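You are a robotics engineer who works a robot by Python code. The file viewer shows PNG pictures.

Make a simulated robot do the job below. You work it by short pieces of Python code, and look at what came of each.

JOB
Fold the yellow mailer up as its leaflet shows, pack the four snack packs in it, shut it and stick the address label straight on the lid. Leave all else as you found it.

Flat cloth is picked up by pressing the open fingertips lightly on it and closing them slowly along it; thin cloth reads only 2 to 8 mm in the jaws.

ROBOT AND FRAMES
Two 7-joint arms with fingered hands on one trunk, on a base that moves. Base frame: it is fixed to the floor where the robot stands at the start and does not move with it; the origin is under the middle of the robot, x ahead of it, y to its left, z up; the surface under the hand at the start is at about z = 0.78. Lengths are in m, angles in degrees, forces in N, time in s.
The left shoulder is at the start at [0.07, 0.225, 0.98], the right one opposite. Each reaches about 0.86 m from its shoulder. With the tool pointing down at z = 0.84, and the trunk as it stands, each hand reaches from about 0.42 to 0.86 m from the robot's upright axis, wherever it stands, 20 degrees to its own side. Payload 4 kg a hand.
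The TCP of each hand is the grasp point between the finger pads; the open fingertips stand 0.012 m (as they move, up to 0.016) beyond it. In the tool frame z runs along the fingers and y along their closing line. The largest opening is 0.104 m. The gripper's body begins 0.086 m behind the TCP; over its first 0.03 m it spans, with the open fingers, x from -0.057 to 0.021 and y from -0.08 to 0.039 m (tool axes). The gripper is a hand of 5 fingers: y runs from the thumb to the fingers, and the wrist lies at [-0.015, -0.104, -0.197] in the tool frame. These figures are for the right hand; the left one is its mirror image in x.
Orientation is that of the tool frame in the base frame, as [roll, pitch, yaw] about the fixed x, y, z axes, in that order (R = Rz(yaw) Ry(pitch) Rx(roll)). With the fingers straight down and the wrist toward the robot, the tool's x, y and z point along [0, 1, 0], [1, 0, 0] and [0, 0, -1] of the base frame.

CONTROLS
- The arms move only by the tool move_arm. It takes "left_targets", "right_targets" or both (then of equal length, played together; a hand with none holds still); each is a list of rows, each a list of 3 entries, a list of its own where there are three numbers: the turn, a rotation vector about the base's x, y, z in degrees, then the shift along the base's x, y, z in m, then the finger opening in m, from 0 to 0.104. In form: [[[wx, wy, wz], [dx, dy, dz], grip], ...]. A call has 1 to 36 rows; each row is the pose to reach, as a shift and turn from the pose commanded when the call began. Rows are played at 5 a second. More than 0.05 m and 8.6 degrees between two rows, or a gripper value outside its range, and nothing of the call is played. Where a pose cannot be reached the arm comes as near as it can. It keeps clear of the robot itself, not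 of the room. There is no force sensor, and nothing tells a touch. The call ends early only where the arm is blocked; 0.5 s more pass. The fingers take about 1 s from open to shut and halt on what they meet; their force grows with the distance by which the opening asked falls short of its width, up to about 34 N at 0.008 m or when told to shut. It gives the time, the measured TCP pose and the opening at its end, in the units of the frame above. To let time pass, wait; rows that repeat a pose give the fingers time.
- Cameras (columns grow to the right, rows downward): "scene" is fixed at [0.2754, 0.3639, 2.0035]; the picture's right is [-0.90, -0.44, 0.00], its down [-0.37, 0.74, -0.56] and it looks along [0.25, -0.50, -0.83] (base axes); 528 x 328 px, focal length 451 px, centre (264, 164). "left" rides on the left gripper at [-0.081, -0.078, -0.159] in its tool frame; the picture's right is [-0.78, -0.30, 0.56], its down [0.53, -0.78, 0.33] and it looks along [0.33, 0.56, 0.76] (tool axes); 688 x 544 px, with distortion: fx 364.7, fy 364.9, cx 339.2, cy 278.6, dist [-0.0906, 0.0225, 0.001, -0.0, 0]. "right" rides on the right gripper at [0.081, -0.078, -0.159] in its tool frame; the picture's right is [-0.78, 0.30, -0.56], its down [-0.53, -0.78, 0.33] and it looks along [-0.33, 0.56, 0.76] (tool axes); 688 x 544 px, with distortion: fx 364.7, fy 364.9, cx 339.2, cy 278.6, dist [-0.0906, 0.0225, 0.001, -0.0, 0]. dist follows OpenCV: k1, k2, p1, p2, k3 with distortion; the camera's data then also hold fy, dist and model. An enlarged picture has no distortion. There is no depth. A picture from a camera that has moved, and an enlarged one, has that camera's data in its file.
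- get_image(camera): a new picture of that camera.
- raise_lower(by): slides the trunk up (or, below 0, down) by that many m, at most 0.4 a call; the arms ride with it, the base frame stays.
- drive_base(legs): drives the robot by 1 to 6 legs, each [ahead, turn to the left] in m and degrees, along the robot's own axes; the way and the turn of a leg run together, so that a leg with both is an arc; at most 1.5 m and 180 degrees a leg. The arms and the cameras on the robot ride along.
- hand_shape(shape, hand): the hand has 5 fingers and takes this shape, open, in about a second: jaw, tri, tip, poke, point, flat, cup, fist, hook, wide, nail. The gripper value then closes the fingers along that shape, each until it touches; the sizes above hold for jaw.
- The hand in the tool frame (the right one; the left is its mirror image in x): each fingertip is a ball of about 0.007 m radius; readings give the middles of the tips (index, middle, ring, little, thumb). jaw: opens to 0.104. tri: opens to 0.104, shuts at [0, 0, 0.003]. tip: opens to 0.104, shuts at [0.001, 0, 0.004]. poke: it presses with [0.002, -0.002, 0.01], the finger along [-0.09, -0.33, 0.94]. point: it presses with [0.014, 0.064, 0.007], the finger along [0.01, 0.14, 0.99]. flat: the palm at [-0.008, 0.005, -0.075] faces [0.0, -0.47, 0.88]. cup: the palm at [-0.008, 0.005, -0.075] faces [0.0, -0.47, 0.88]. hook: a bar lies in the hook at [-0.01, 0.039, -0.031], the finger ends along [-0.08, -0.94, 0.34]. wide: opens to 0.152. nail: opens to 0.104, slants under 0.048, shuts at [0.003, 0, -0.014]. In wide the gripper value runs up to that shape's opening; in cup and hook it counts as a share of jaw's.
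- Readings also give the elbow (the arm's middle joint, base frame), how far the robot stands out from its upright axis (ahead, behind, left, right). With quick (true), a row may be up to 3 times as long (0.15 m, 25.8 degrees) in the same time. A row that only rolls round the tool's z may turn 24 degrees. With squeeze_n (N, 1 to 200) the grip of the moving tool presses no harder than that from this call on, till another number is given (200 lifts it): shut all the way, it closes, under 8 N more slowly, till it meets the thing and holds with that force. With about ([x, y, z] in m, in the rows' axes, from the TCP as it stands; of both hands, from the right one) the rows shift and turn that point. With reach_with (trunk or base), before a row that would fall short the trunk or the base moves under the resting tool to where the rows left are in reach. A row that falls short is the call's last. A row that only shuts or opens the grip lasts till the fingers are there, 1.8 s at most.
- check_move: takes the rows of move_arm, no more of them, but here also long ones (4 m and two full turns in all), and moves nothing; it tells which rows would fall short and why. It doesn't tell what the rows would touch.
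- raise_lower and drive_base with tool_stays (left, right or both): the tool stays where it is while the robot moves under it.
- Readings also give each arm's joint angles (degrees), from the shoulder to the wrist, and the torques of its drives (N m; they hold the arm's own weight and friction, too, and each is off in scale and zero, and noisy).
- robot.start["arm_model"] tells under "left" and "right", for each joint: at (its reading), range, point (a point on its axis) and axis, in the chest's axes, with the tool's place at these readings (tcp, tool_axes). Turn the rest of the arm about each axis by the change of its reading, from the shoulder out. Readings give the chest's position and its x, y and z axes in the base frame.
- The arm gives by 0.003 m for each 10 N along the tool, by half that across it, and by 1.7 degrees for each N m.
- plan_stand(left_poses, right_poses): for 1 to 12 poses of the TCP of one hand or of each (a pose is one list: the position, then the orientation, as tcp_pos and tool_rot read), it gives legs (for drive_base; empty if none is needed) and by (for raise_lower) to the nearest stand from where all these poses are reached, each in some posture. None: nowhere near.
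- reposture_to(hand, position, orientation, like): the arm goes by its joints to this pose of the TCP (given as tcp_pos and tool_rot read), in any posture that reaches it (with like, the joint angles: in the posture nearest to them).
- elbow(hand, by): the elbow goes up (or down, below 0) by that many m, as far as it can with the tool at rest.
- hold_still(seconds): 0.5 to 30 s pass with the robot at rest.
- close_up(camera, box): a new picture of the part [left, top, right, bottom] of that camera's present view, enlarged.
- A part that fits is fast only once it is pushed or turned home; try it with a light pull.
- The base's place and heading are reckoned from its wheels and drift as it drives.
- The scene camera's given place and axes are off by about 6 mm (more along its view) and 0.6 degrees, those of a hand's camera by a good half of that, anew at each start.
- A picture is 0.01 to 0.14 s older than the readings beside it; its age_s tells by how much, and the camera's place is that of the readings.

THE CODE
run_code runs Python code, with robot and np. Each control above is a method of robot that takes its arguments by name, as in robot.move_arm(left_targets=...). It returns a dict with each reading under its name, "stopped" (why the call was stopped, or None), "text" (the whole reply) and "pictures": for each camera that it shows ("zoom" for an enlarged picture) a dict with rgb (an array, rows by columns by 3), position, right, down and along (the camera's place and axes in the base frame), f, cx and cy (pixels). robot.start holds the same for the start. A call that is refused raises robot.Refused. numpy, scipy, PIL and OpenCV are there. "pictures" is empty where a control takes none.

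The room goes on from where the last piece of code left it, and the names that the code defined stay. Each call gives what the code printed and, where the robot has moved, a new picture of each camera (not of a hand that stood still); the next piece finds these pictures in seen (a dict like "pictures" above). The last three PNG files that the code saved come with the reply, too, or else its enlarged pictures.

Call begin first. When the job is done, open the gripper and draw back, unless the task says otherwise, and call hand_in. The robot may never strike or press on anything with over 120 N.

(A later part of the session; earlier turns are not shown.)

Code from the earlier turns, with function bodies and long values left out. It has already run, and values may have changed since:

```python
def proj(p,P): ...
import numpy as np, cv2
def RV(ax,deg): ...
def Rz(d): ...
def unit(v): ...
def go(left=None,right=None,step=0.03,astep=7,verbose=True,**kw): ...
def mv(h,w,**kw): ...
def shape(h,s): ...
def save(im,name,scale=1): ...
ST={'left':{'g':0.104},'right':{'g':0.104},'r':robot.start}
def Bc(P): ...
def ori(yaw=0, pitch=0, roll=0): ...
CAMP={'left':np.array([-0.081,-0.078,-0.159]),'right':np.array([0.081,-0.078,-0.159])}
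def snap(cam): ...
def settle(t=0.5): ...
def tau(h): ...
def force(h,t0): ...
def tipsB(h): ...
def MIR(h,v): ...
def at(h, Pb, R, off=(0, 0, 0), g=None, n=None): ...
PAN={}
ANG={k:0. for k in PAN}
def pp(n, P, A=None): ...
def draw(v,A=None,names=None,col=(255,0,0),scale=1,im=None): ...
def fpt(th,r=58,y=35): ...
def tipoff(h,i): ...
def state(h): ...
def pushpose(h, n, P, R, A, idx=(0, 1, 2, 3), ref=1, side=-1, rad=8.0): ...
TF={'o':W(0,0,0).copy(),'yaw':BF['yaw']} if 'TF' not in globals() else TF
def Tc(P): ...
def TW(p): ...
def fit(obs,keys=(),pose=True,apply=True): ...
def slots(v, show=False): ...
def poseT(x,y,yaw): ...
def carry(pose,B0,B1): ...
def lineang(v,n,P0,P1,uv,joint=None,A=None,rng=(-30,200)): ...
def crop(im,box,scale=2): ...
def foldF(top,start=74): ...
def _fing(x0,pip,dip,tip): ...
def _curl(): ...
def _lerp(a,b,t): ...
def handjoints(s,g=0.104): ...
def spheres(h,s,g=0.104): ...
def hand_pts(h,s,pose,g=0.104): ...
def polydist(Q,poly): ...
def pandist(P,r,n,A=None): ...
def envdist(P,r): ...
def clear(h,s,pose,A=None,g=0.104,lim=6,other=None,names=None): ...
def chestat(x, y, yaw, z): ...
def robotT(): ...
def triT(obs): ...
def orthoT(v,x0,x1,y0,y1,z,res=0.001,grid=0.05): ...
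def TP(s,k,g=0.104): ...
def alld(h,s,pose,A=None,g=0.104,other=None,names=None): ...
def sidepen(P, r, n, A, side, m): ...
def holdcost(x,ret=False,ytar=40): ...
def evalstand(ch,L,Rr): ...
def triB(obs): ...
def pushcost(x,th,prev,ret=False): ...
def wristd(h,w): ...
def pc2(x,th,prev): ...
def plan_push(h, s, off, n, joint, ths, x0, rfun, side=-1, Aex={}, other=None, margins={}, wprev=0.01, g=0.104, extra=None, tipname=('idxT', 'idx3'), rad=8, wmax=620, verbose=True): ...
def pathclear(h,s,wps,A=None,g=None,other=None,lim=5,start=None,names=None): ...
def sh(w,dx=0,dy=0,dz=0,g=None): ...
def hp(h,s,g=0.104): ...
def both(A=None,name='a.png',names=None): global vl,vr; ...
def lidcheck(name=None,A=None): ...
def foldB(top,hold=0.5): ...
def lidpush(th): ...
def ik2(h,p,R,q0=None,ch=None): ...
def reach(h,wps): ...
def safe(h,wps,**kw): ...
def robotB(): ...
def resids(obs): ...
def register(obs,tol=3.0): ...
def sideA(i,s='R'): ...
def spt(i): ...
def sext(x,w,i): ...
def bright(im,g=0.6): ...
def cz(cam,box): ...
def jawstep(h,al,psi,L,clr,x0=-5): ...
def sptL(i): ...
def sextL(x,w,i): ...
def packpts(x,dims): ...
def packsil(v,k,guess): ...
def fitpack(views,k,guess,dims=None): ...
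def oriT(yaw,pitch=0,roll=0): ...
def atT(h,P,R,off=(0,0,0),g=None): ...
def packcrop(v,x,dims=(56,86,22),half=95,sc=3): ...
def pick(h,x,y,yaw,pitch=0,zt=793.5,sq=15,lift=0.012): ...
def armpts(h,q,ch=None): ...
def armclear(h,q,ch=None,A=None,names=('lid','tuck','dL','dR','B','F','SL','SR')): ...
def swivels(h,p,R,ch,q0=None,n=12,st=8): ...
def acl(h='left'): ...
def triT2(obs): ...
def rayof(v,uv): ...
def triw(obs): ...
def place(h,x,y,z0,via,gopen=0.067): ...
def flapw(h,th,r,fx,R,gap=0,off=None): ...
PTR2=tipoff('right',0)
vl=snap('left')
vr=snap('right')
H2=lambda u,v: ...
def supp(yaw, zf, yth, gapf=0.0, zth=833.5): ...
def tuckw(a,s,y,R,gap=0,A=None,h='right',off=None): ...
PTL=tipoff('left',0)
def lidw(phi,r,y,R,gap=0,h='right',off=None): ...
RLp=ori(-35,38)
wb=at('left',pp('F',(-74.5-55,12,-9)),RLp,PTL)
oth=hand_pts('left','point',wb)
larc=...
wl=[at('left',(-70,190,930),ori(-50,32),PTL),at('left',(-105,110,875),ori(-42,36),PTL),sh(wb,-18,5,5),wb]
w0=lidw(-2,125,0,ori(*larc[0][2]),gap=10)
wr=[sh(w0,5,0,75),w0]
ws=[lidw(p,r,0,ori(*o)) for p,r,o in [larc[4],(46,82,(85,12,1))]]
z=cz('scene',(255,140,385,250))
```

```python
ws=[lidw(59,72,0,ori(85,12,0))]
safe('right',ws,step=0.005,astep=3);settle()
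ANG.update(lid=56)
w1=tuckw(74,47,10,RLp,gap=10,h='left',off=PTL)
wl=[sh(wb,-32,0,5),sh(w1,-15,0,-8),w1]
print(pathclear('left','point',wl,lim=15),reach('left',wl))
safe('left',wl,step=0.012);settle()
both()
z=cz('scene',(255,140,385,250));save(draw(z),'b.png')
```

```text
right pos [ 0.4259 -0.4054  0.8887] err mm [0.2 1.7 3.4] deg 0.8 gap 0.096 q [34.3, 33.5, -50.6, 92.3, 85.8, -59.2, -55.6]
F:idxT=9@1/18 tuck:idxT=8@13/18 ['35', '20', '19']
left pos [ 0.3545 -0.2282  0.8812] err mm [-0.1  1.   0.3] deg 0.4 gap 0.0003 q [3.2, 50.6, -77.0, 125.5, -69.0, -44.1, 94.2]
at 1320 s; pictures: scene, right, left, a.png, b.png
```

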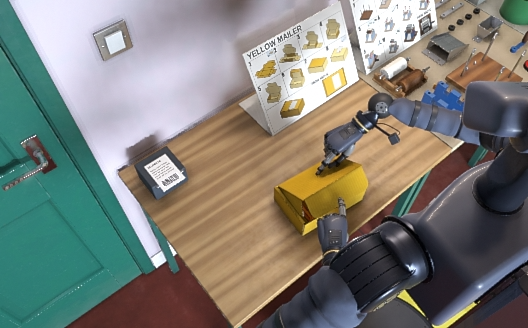

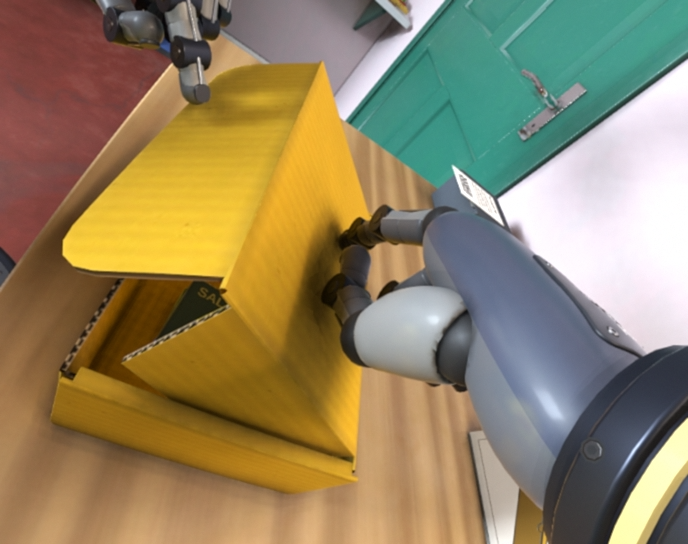

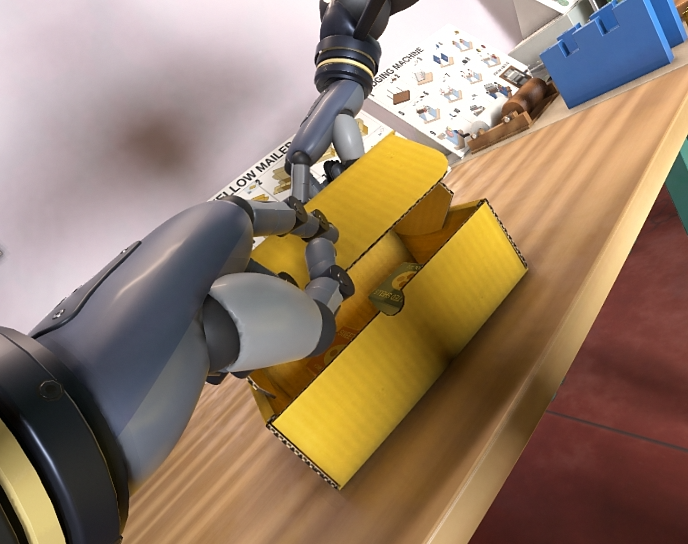

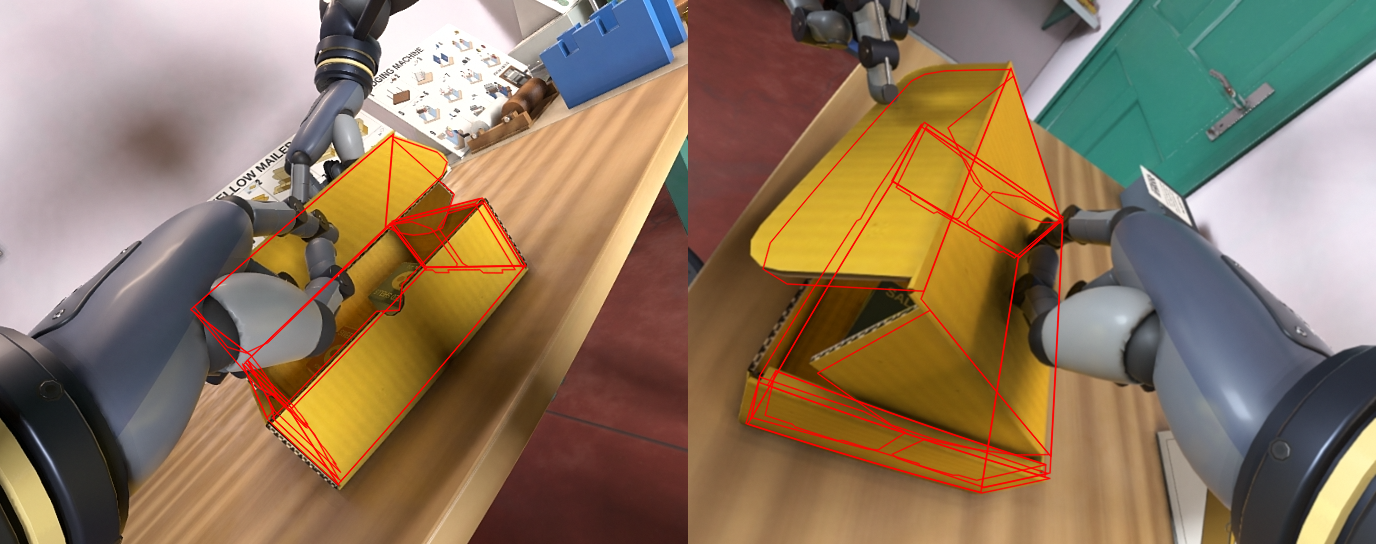

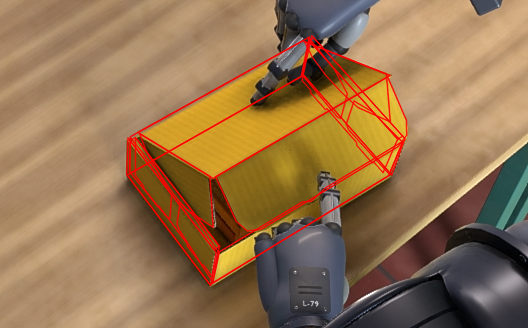

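```python
ws=[tuckw(a,47,10,RLp,h='left',off=PTL) for a in (76,88,100,110)]
safe('left',ws,step=0.005);settle();print(tipsB('left')[0],tipsB('right')[0])
both({'tuck':106})
z=cz('scene',(255,140,385,250));save(np.hstack([z['rgb'],draw(z,{'tuck':106})]),'b.png')
```

```text
left pos [ 0.3771 -0.244   0.854 ] err mm [-1.4 -0.3  0.8] deg 0.6 gap 0.0961 q [6.5, 48.4, -76.6, 118.2, -70.8, -40.8, 100.0]
[-66.5  10.5 892.3] [ 18.9  -1.  900.8]
at 1323 s; pictures: scene, right, left, a.png, b.png
```

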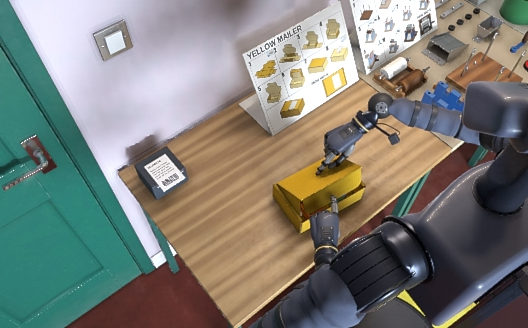

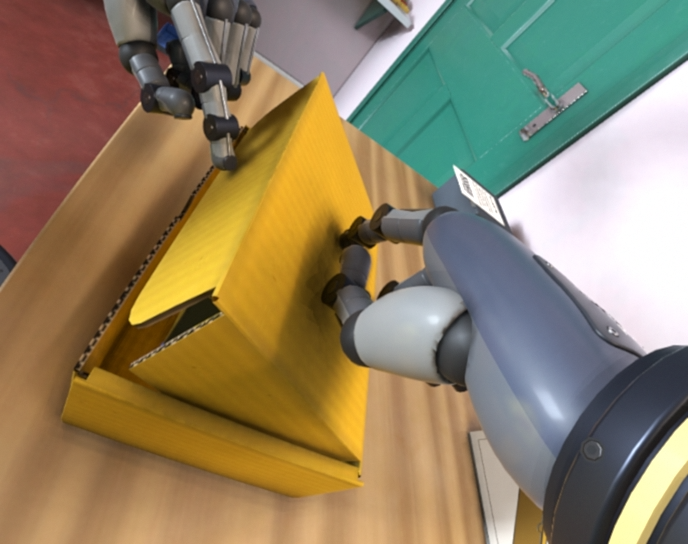

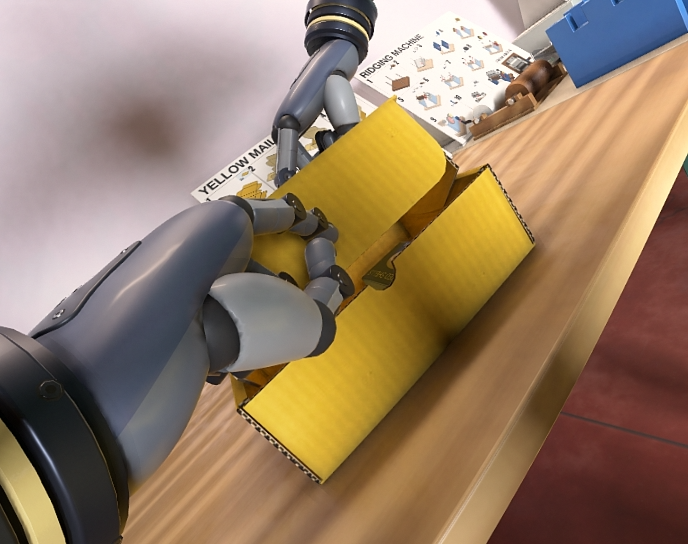

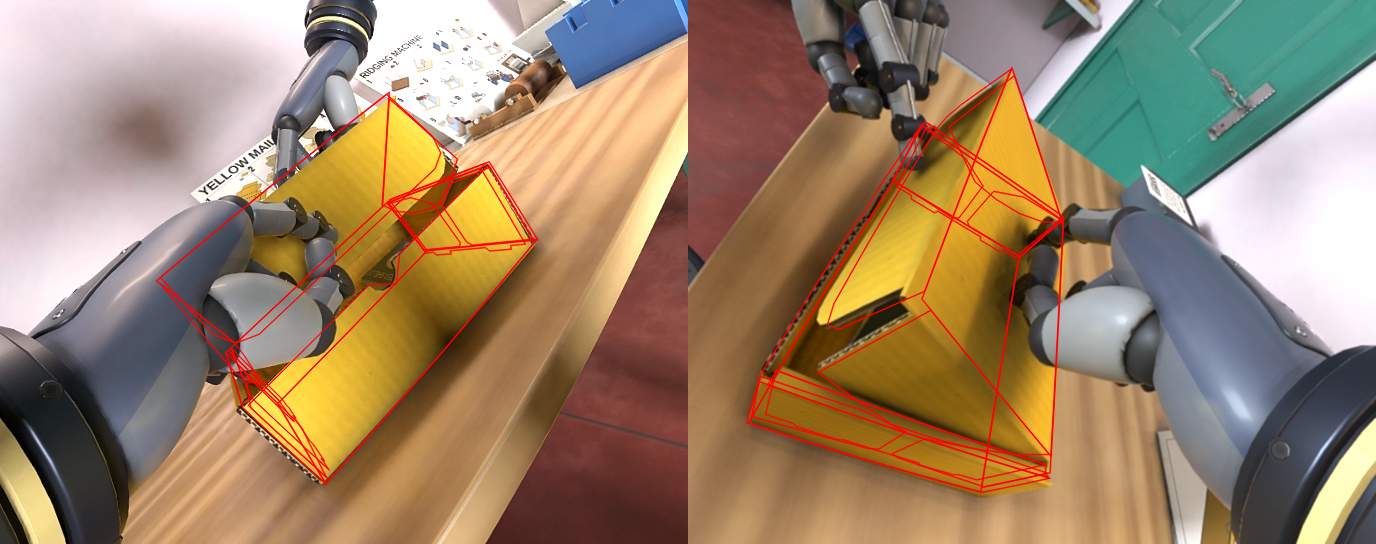

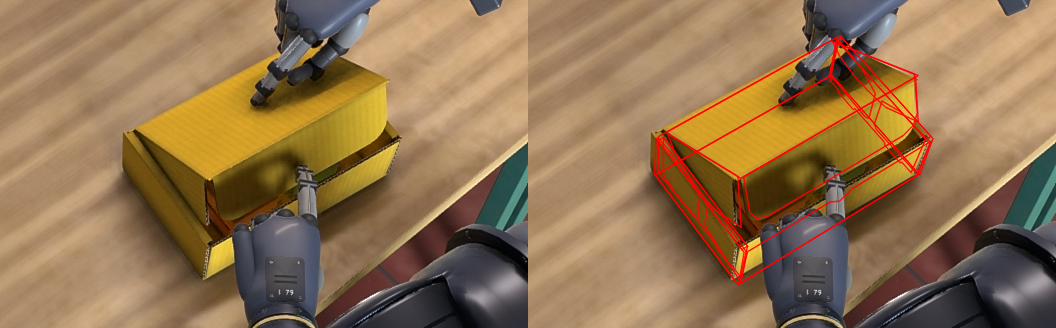

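```python
ANG.update(lid=58,tuck=104)
obs=[(vl,'F',(-74.5,114,-1),(321,484)),(vl,'F',(-146.5,114,-1),(240,407)),(vl,'F',(-146.5,-114,-1),(487,165)),(vl,'F',(-74.5,-114,-1),(535,243)),(vl,'lid',(292,-104,-1),(393,96)),
     (vr,'base',(-75.5,-117,-1),(62,419)),(vr,'SR',(75,-190,-1),(363,485)),(vr,'base',(75,-117,-1),(296,497)),(vr,'lid',(292,-104,-1),(216,299)),(vr,'lid',(292,104,-1),(322,72)),(vr,'tuck',(353,-92,-1),(130,322)),(vl,'tuck',(353,-92,-1),(444,170))]
fit(obs,keys=('lid','tuck'))
print(pp('tuck',(356.5,0,-1)),pp('F',(-146.5,50,1)),tipsB('left')[0],tipsB('right')[0])
save(np.hstack([crop(draw(vl,None,['F','lid','tuck']),(220,80,560,500),2),crop(draw(vr,None,['F','lid','tuck','SR']),(40,60,380,480),2)]),'a.png')
```

```text
box in table frame [ 26.9 -63.3] yaw -14.13 {'lid': 59.5, 'tuck': 105.2} res [5.5 2.1 0.8 1.9 2.6 1.4 1.9 3.2 1.3 3.9 4.  3.2]
[-67.5954   0.     868.5515] [-75.3851  50.     854.3015] [-71.3   7.9 892.6] [ 15.5   0.4 900.9]
at 1323 s; pictures: a.png
```

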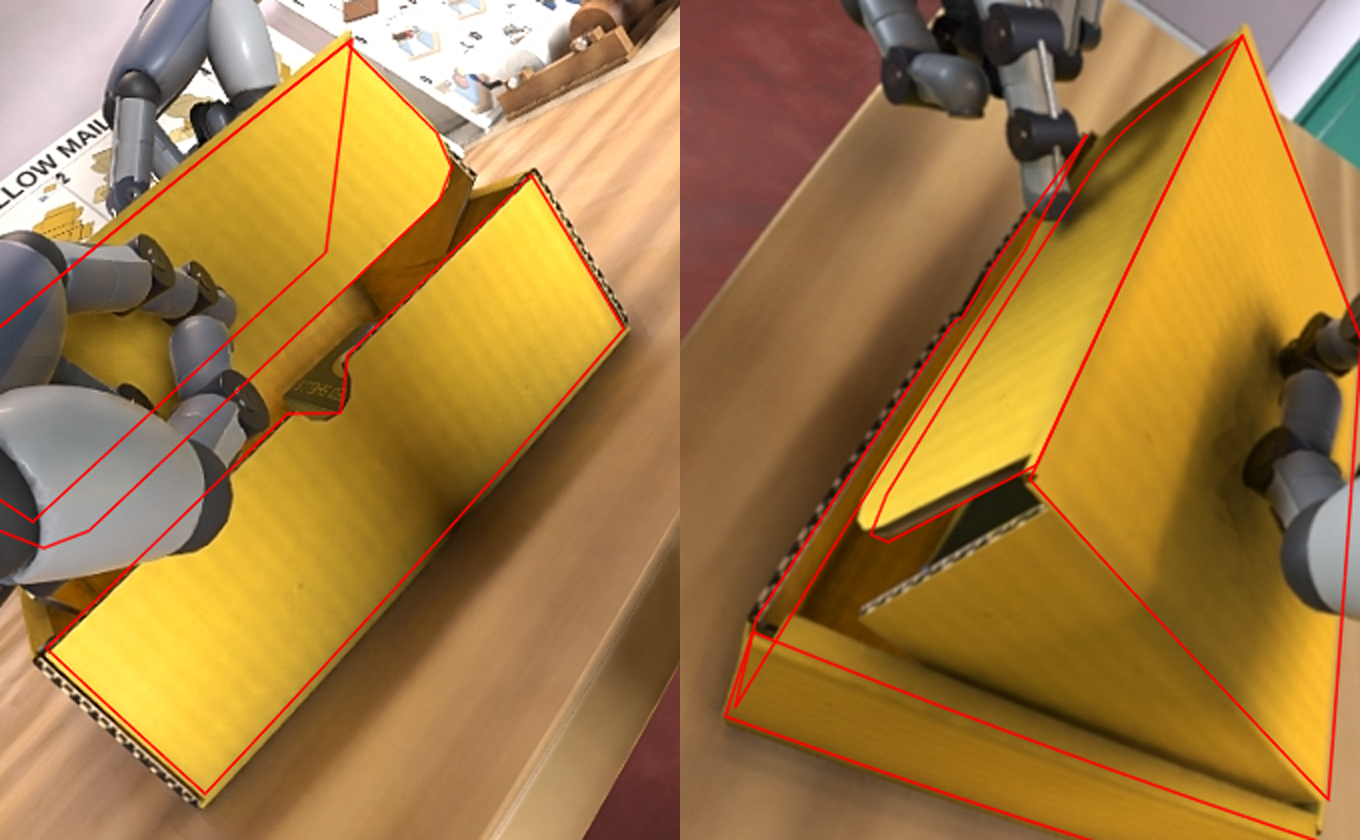

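```python
HG=pp('lid',(146.5,0,0));print(HG)
def rot_tip(h,off,dphi,extra=(0,0,0)):
    P=Bc(ST[h]['p']+ST[h]['R']@MIR(h,off))*1000
    Q=HG+RV([0,-1,0],dphi)@(P-HG)+np.array(extra)
    return at(h,Q,ST[h]['R'],off,n=1),Q
wl=[];wr=[]
for k in range(1,9):
    a,Qa=rot_tip('left',PTL,11*k/8,(0.3*k/8,0,7*k/8));b,Qb=rot_tip('right',PTR2,12*k/8);wl.append(a);wr.append(b)
print(Qa,Qb)
go(left=wl,right=wr);settle();print(tipsB('left')[0],tipsB('right')[0])
both({'lid':70,'tuck':104},names=['F','lid','tuck'])
z=cz('scene',(255,140,385,250));save(z,'b.png')
```

```text
[ 75.2653   0.     854.789 ]
[-72.4309   7.6005 873.6077] [  6.3405   0.0311 886.0811]
left pos [ 0.373  -0.2402  0.8334] err mm [-1.6  1.   1.2] deg 0.5 gap 0.0003 q [5.2, 46.9, -76.8, 114.1, -75.3, -40.4, 104.0]
right pos [ 0.4205 -0.4038  0.8745] err mm [ 1.5 -1.   2.9] deg 0.7 gap 0.0002 q [32.7, 33.7, -50.9, 92.4, 85.1, -57.9, -56.5]
[-76.7   8.5 871.2] [  8.7  -1.3 888.7]
at 1327 s; pictures: scene, right, left, a.png, b.png
```

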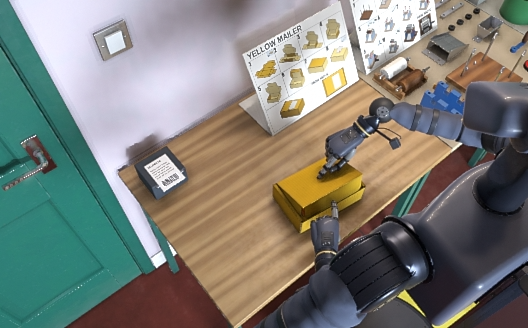

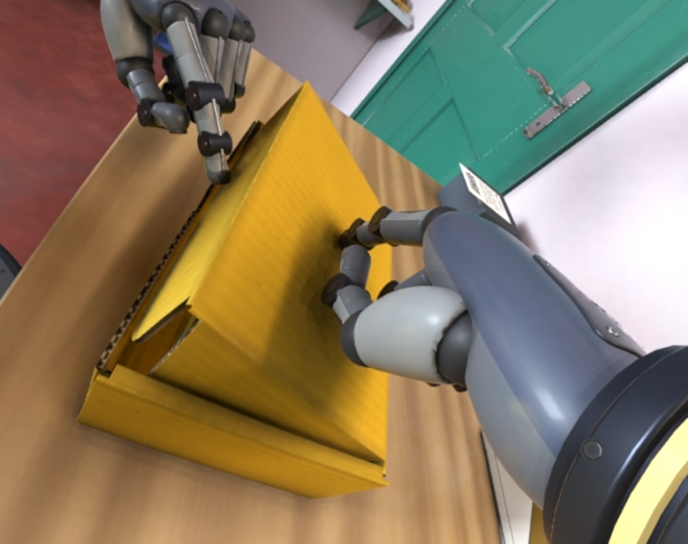

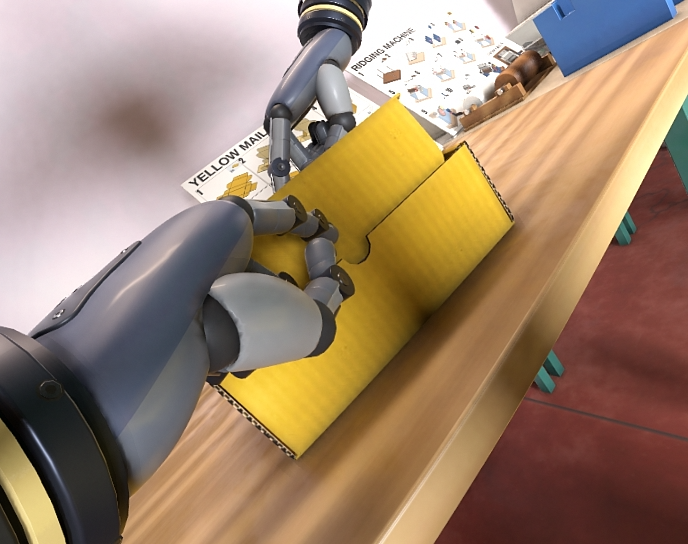

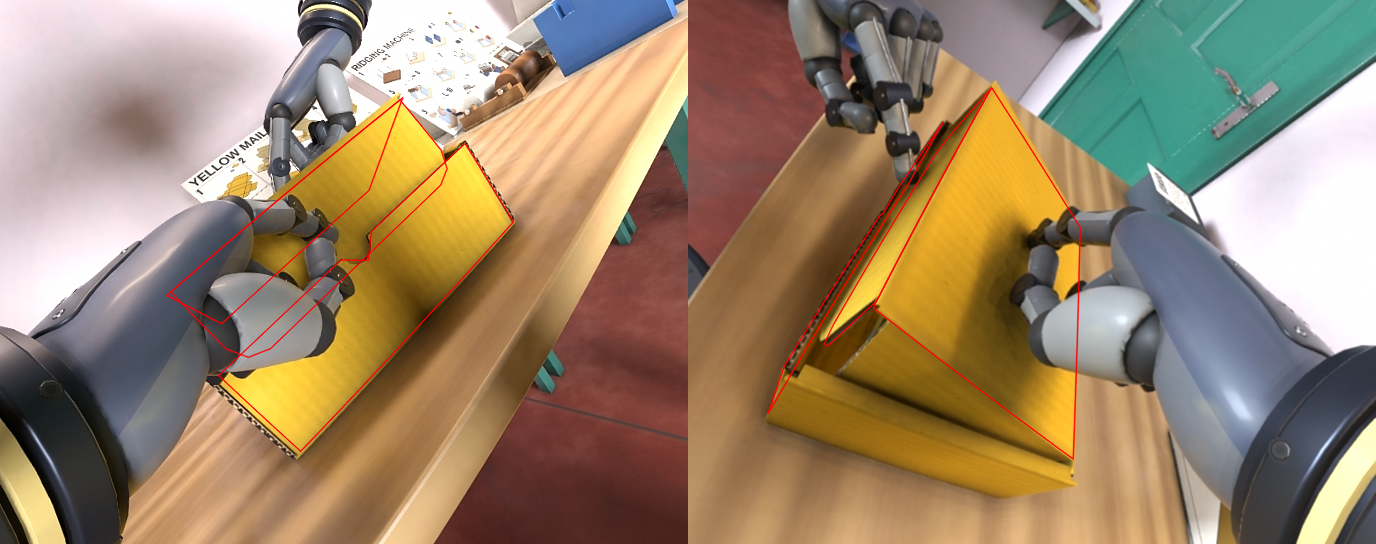

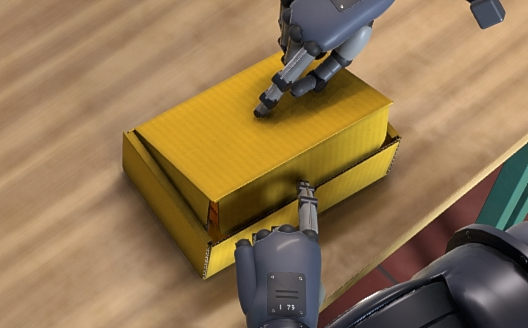

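```python
ANG.update(lid=70,tuck=100)
mv('left',[sh((ST['left']['p'],ST['left']['R']),-25,0,0),sh((ST['left']['p'],ST['left']['R']),-40,50,30)],step=0.01,verbose=False)
Rr=ori(85,12,0)
ws=[lidw(p,r,0,Rr) for p,r in ((76,78),(82,88),(88,98),(91,100))]
safe('right',ws,step=0.004);settle();print(tipsB('right')[0])
both({'lid':89,'tuck':92},names=['F','lid','SL','SR'])
z=cz('scene',(255,140,385,250));save(z,'b.png')
```

```text
right pos [ 0.3931 -0.3847  0.8517] err mm [2.  0.4 3.4] deg 0.3 gap 0.0 q [27.1, 36.0, -51.8, 97.1, 81.2, -53.1, -54.3]
[-23.5  -1.4 863.6]
at 1334 s; pictures: scene, right, left, a.png, b.png
```

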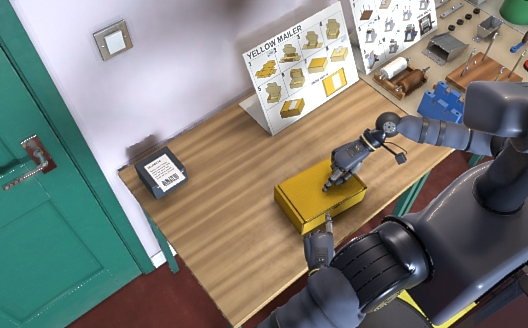

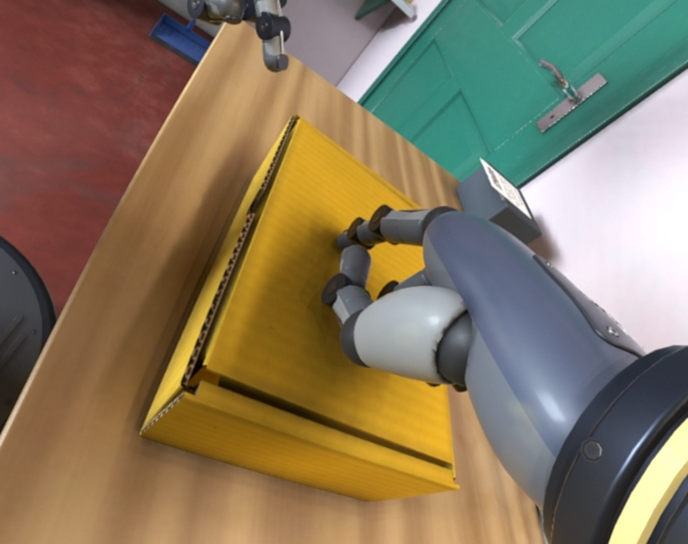

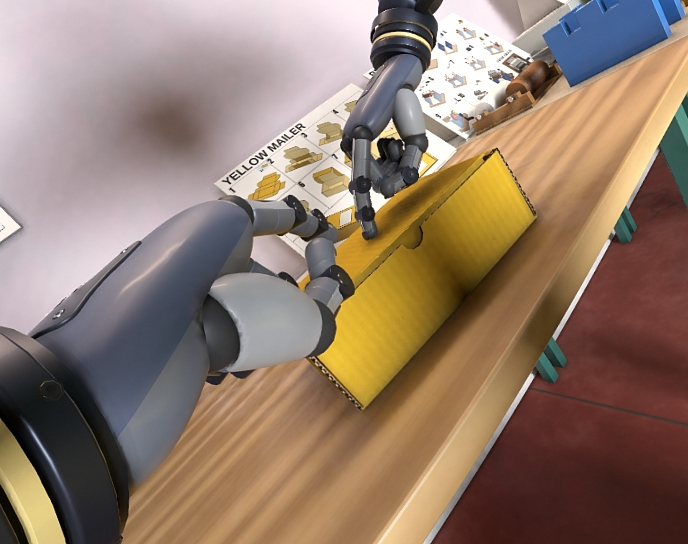

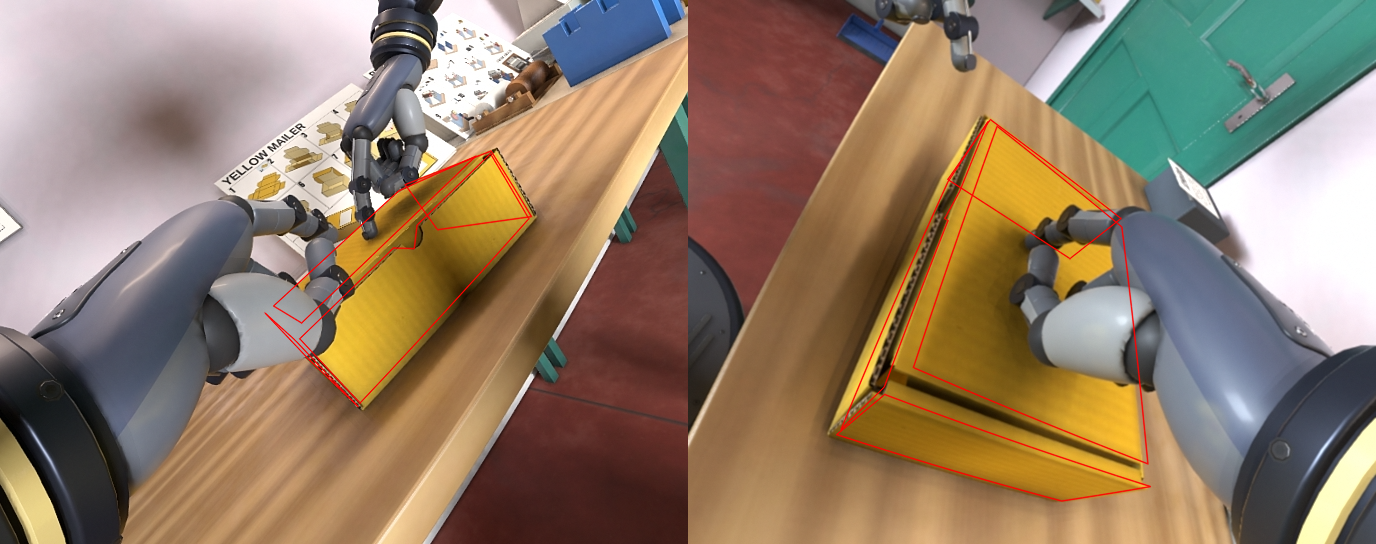

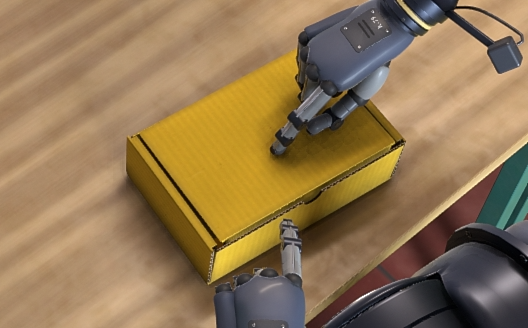

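```python
settle(0.6);t0=tau('right')
for i in range(4):
    mv('right',(ST['right']['p']+[0,0,-0.001],None),verbose=False);settle();F=force('right',t0);print(tipsB('right')[0],np.round(F,1))
    if F[2]>6: break
settle(4)
vh=snap('left')
mv('right',[(ST['right']['p']+[0,0,0.012],None)],step=0.003,verbose=False)
mv('right',sh((ST['right']['p'],ST['right']['R']),0,-30,60),step=0.02,verbose=False);settle(2)
both({'lid':90,'tuck':90},names=['F','lid','SL','SR'])
save(np.hstack([crop(vh,(290,120,560,420),2.5),crop(vl,(290,120,560,420),2.5)]),'b.png')
```

```text
[-25.   -1.1 862.5] [ 0.  -0.6  0.4]
[-23.4  -1.  861.5] [ 0.2 -0.3  0.4]
[-23.4  -0.8 861. ] [ 0.  -1.3  0.8]
[-24.9  -2.1 859.4] [-0.2 -2.1  1. ]
at 1349 s; pictures: scene, right, a.png, b.png
```

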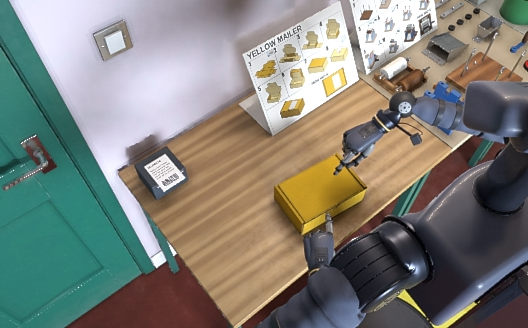

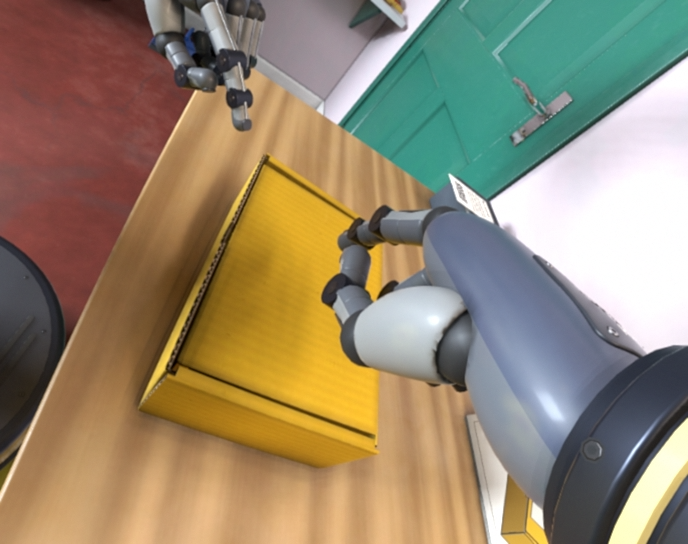

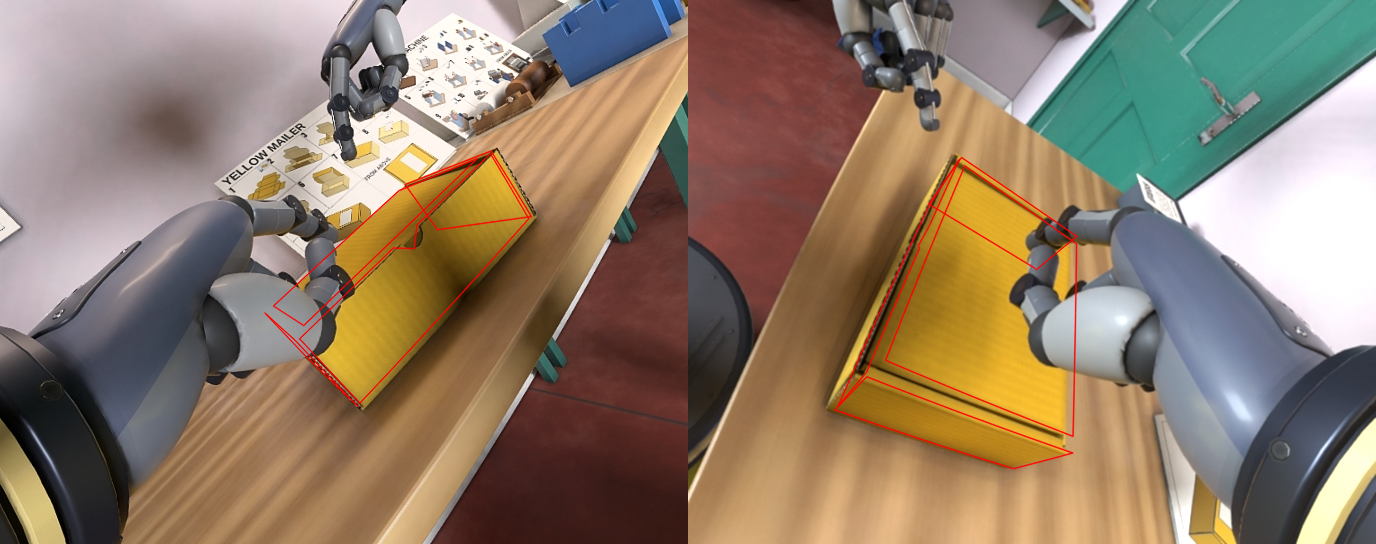

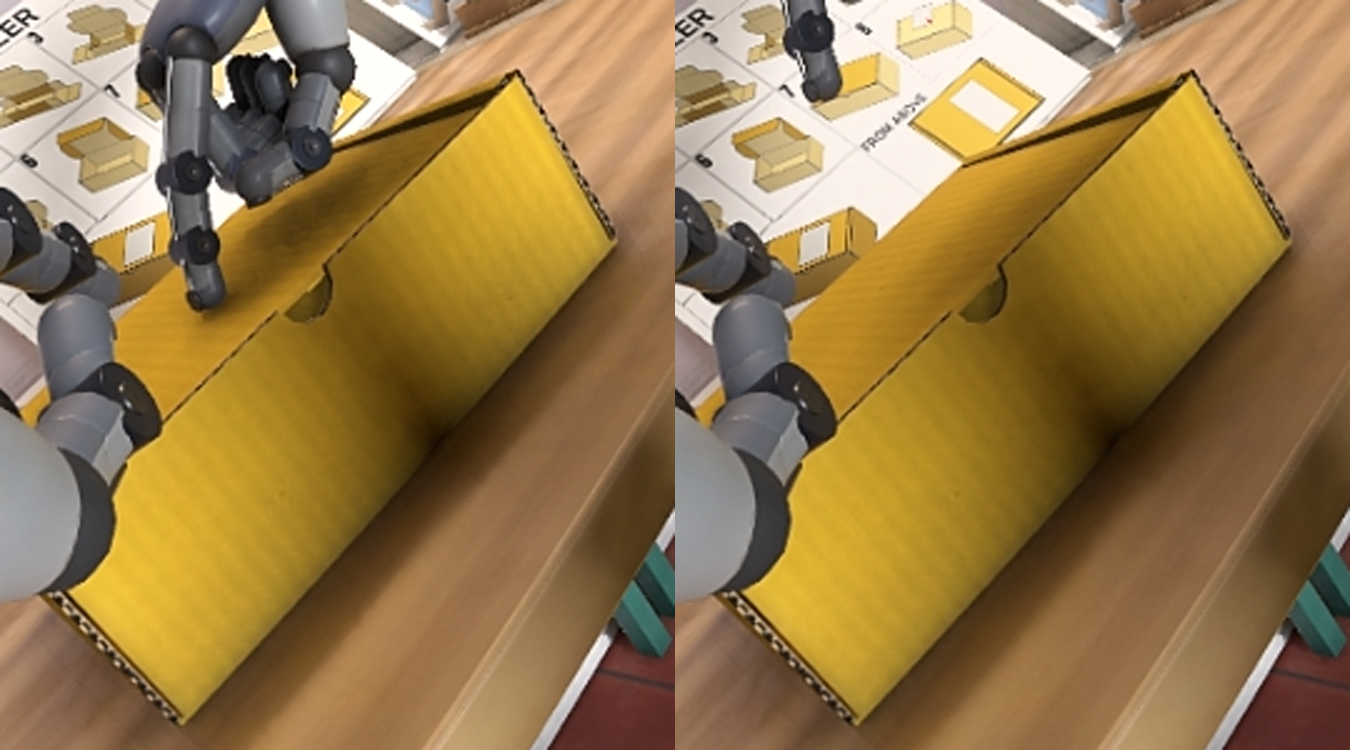

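```python
h='right'
safe(h,[at(h,(0,-160,960),ori(60,15))],step=0.03,verbose=False);shape(h,'jaw')
T=TW(np.array([305,-450,850])/1000)
R=oriT(-45,35)
# put the target in the upper-left free part of the picture
def lookat(h,T,R,D,uv):
    cam=np.array([(uv[0]-339.2)/364.7,(uv[1]-278.6)/364.9,1.]);cam/=np.linalg.norm(cam)
    A=np.array([[-0.78,0.30,-0.56],[-0.53,-0.78,0.33],[-0.33,0.56,0.76]]) if h=='right' else np.array([[-0.78,-0.30,0.56],[0.53,-0.78,0.33],[0.33,0.56,0.76]])
    d=unit(cam@A);return (np.asarray(T)-R@(d*D+CAMP[h]),R,None,None),R@d
for yaw,pitch in ((-30,15),(-25,25),(-20,20)):
    w,d=lookat(h,T,oriT(yaw,pitch),0.33,(270,150));print(np.round(Tc(w[0])*1000),np.round(d@Rz(TF['yaw']),2),reach(h,[w]),pathclear(h,'jaw',[w],lim=40))
```

```text
[ 115. -435.  876.] [ 0.76 -0.43 -0.48] ['52'] clear
[ 112. -451.  846.] [ 0.86 -0.4  -0.32] ['45'] table:thT=31@36/36
[ 113. -468.  861.] [ 0.86 -0.31 -0.41] ['56'] clear
at 1351 s; pictures: scene, right
```

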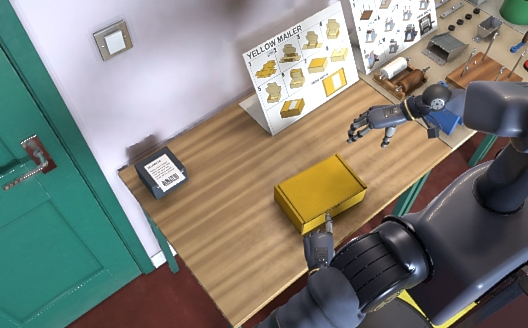

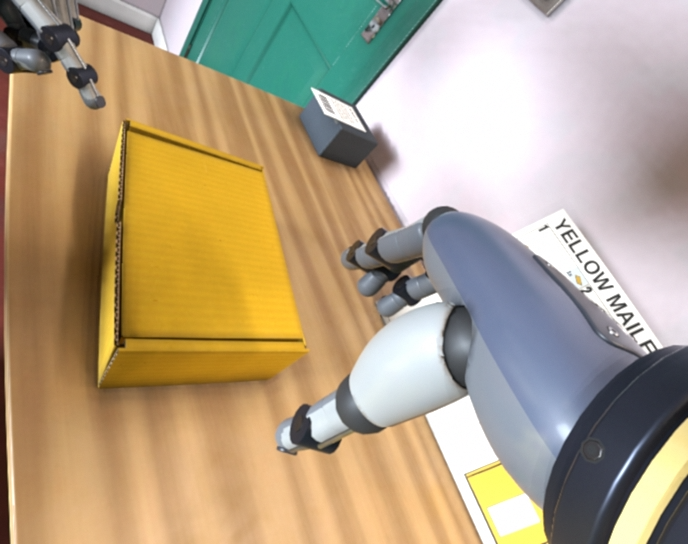

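```python
w=[atT(h,(60,-330,950),oriT(5,15),g=0.05),atT(h,(95,-390,900),oriT(-38,15))]
print(pathclear(h,'jaw',w,lim=40),reach(h,w))
safe(h,w,step=0.03)
vf=snap('right');print(proj(vf,T))
uv=proj(vf,T);b=[int(uv[0]-130),int(uv[1]-110),int(uv[0]+130),int(uv[1]+96)]
b=[max(b[0],0),max(b[1],0),b[2],b[3]]
zf=cz('right',b);save(zf,'a.png',2)
```

```text
clear ['31', '43']
right pos [ 0.3973 -0.6704  0.9015] err mm [-1.1  0.8  1.5] deg 0.2 gap 0.0501 q [15.4, 25.2, -21.2, 100.5, -9.0, -69.3, 50.2]
[267.5928 155.1359]
at 1354 s; pictures: scene, right, a.png
```

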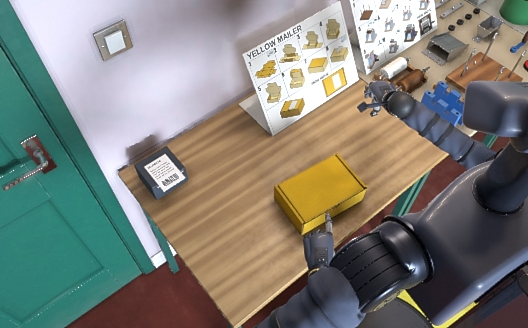

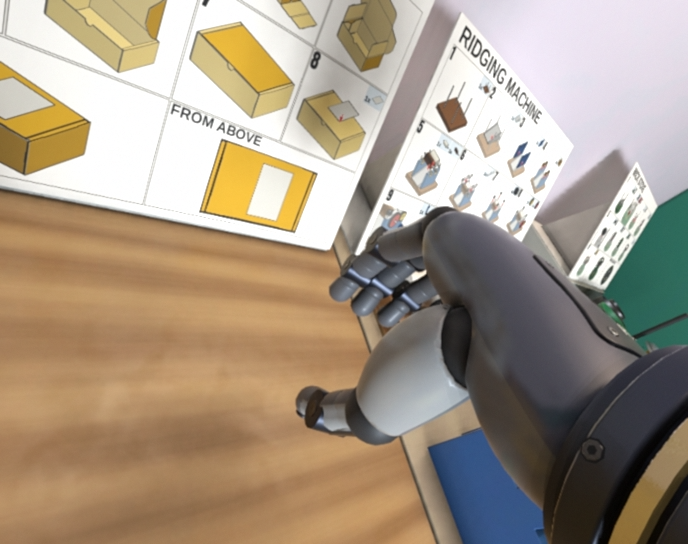

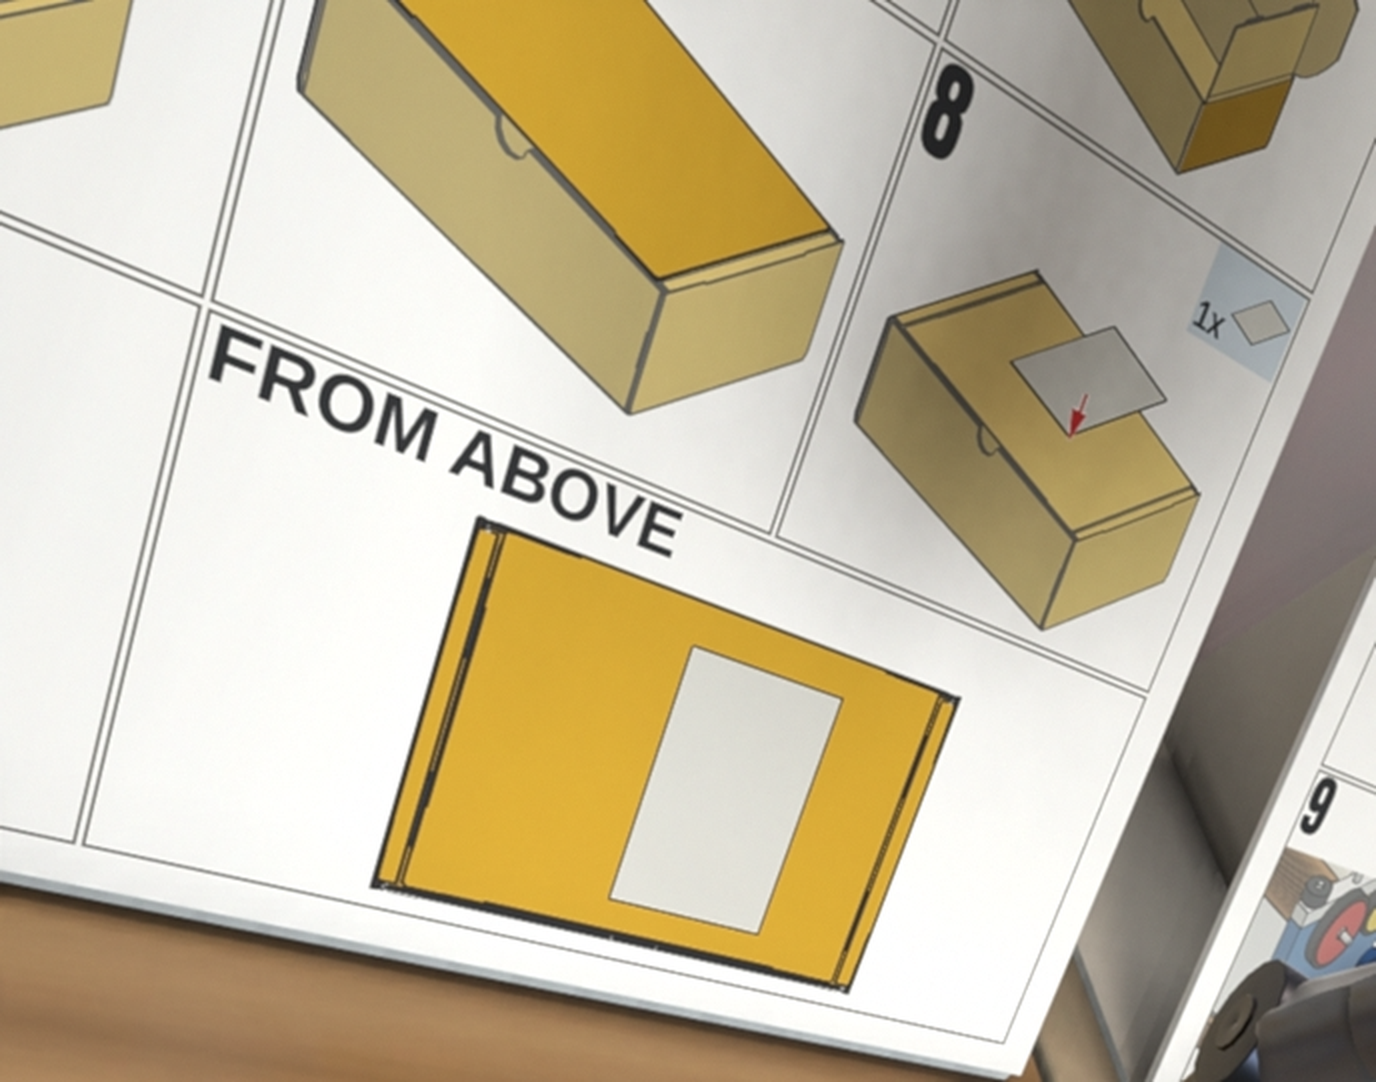

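```python
Hm=cv2.getPerspectiveTransform(np.float32([(479,518),(960,698),(848,992),(372,886)]),np.float32([(76,117),(76,-117),(-77,-117),(-77,117)]))
Lc=cv2.perspectiveTransform(np.float32([[(692,646),(843,697),(760,933),(609,898)]]),Hm)[0];print(Lc,Lc.mean(0))
w=[atT('right',(60,-330,950),oriT(5,15)),at('right',(-20,-220,980),ori(55,10))]
safe('right',w,step=0.03,verbose=False)
h='left'
safe(h,[at(h,(-60,200,960),ori(-30,25))],step=0.03,verbose=False);shape(h,'jaw')
T=TW(np.array([385,235,850])/1000)
for yaw,pitch,D_,uv in ((20,25,0.30,(480,250)),(25,35,0.30,(480,250)),(15,45,0.3,(480,250))):
    w,d=lookat(h,T,oriT(yaw,pitch),D_,uv);print(np.round(Tc(w[0])*1000),np.round(d@Rz(TF['yaw']),2),reach(h,[w]),pathclear(h,'jaw',[w],lim=40,g=0.05))
```

```text
[[ 57.2124  18.3222]
 [ 58.2364 -58.1011]
 [-58.0992 -59.2156]
 [-58.6365  17.9474]] [ -0.3217 -20.2618]
[261. 280. 919.] [ 0.75  0.26 -0.6 ] ['43'] clear
[248. 264. 901.] [ 0.81  0.37 -0.45] ['37'] clear
[248. 286. 880.] [ 0.93  0.24 -0.29] ['49'] clear
at 1360 s; pictures: scene, right, left
```

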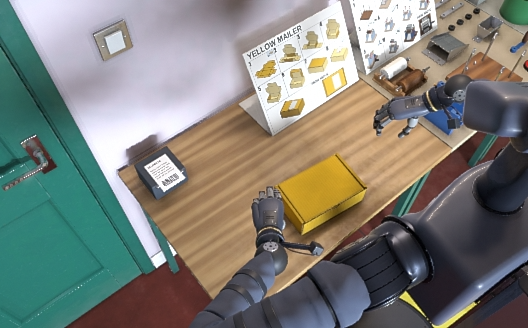

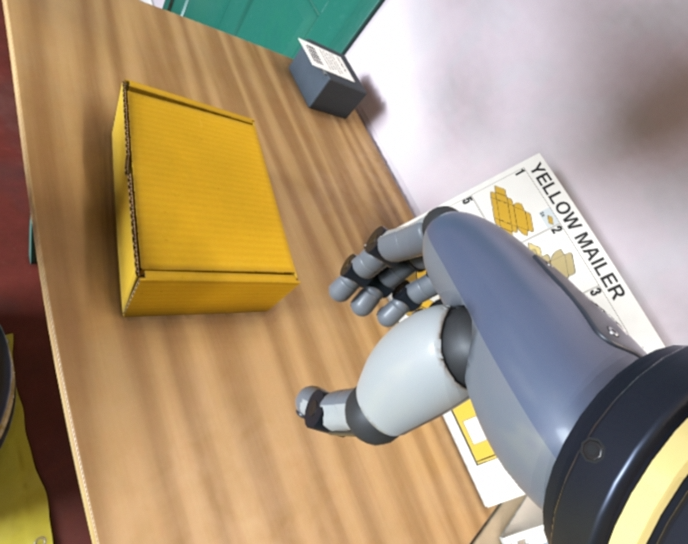

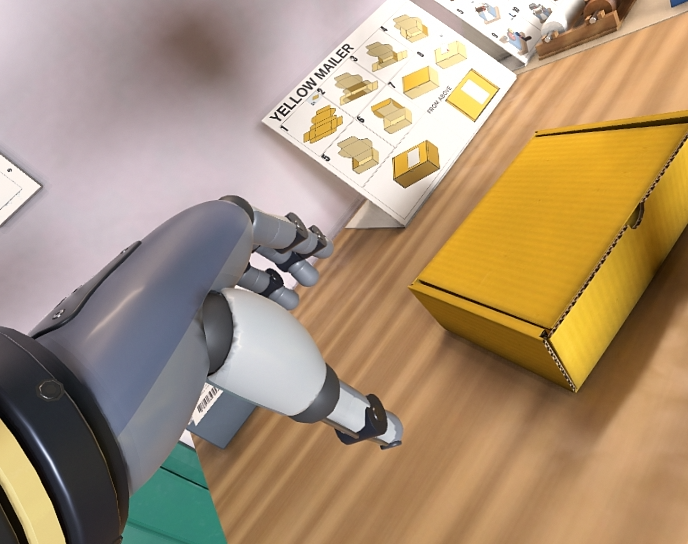

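```python
w,d=lookat(h,T,oriT(20,25),0.30,(480,250))
safe(h,[(w[0],w[1],0.05,None)],step=0.03);acl()
vp1=snap('left');zp1=cz('left',(370,160,600,342));save(zp1,'a.png',1.6)
w,d=lookat(h,T,oriT(15,50),0.30,(480,250));print(pathclear(h,'jaw',[w],lim=30))
safe(h,[w],step=0.02);acl()
vp2=snap('left');zp2=cz('left',(370,160,600,342));save(zp2,'b.png',1.6)
```

```text
left pos [ 0.7737 -0.092   0.9178] err mm [ 2.3 -1.1 -1.6] deg 0.2 gap 0.0494 q [34.9, 56.2, -60.3, 100.0, -5.7, -70.1, 94.3]
left elbow T [ -98.  464. 1130.] q [34.9, 56.2, -60.3, 100.0, -5.7, -70.1, 94.3] ('lid', 208)
clear
left pos [ 0.7602 -0.0816  0.8704] err mm [ 0.9 -0.7  0.5] deg 0.2 gap 0.0498 q [23.1, 50.0, -65.7, 88.3, -49.1, -71.2, 120.4]
left elbow T [-134.  448. 1081.] q [23.1, 50.0, -65.7, 88.3, -49.1, -71.2, 120.4] ('table', 94)
at 1366 s; pictures: scene, left, a.png, b.png
```

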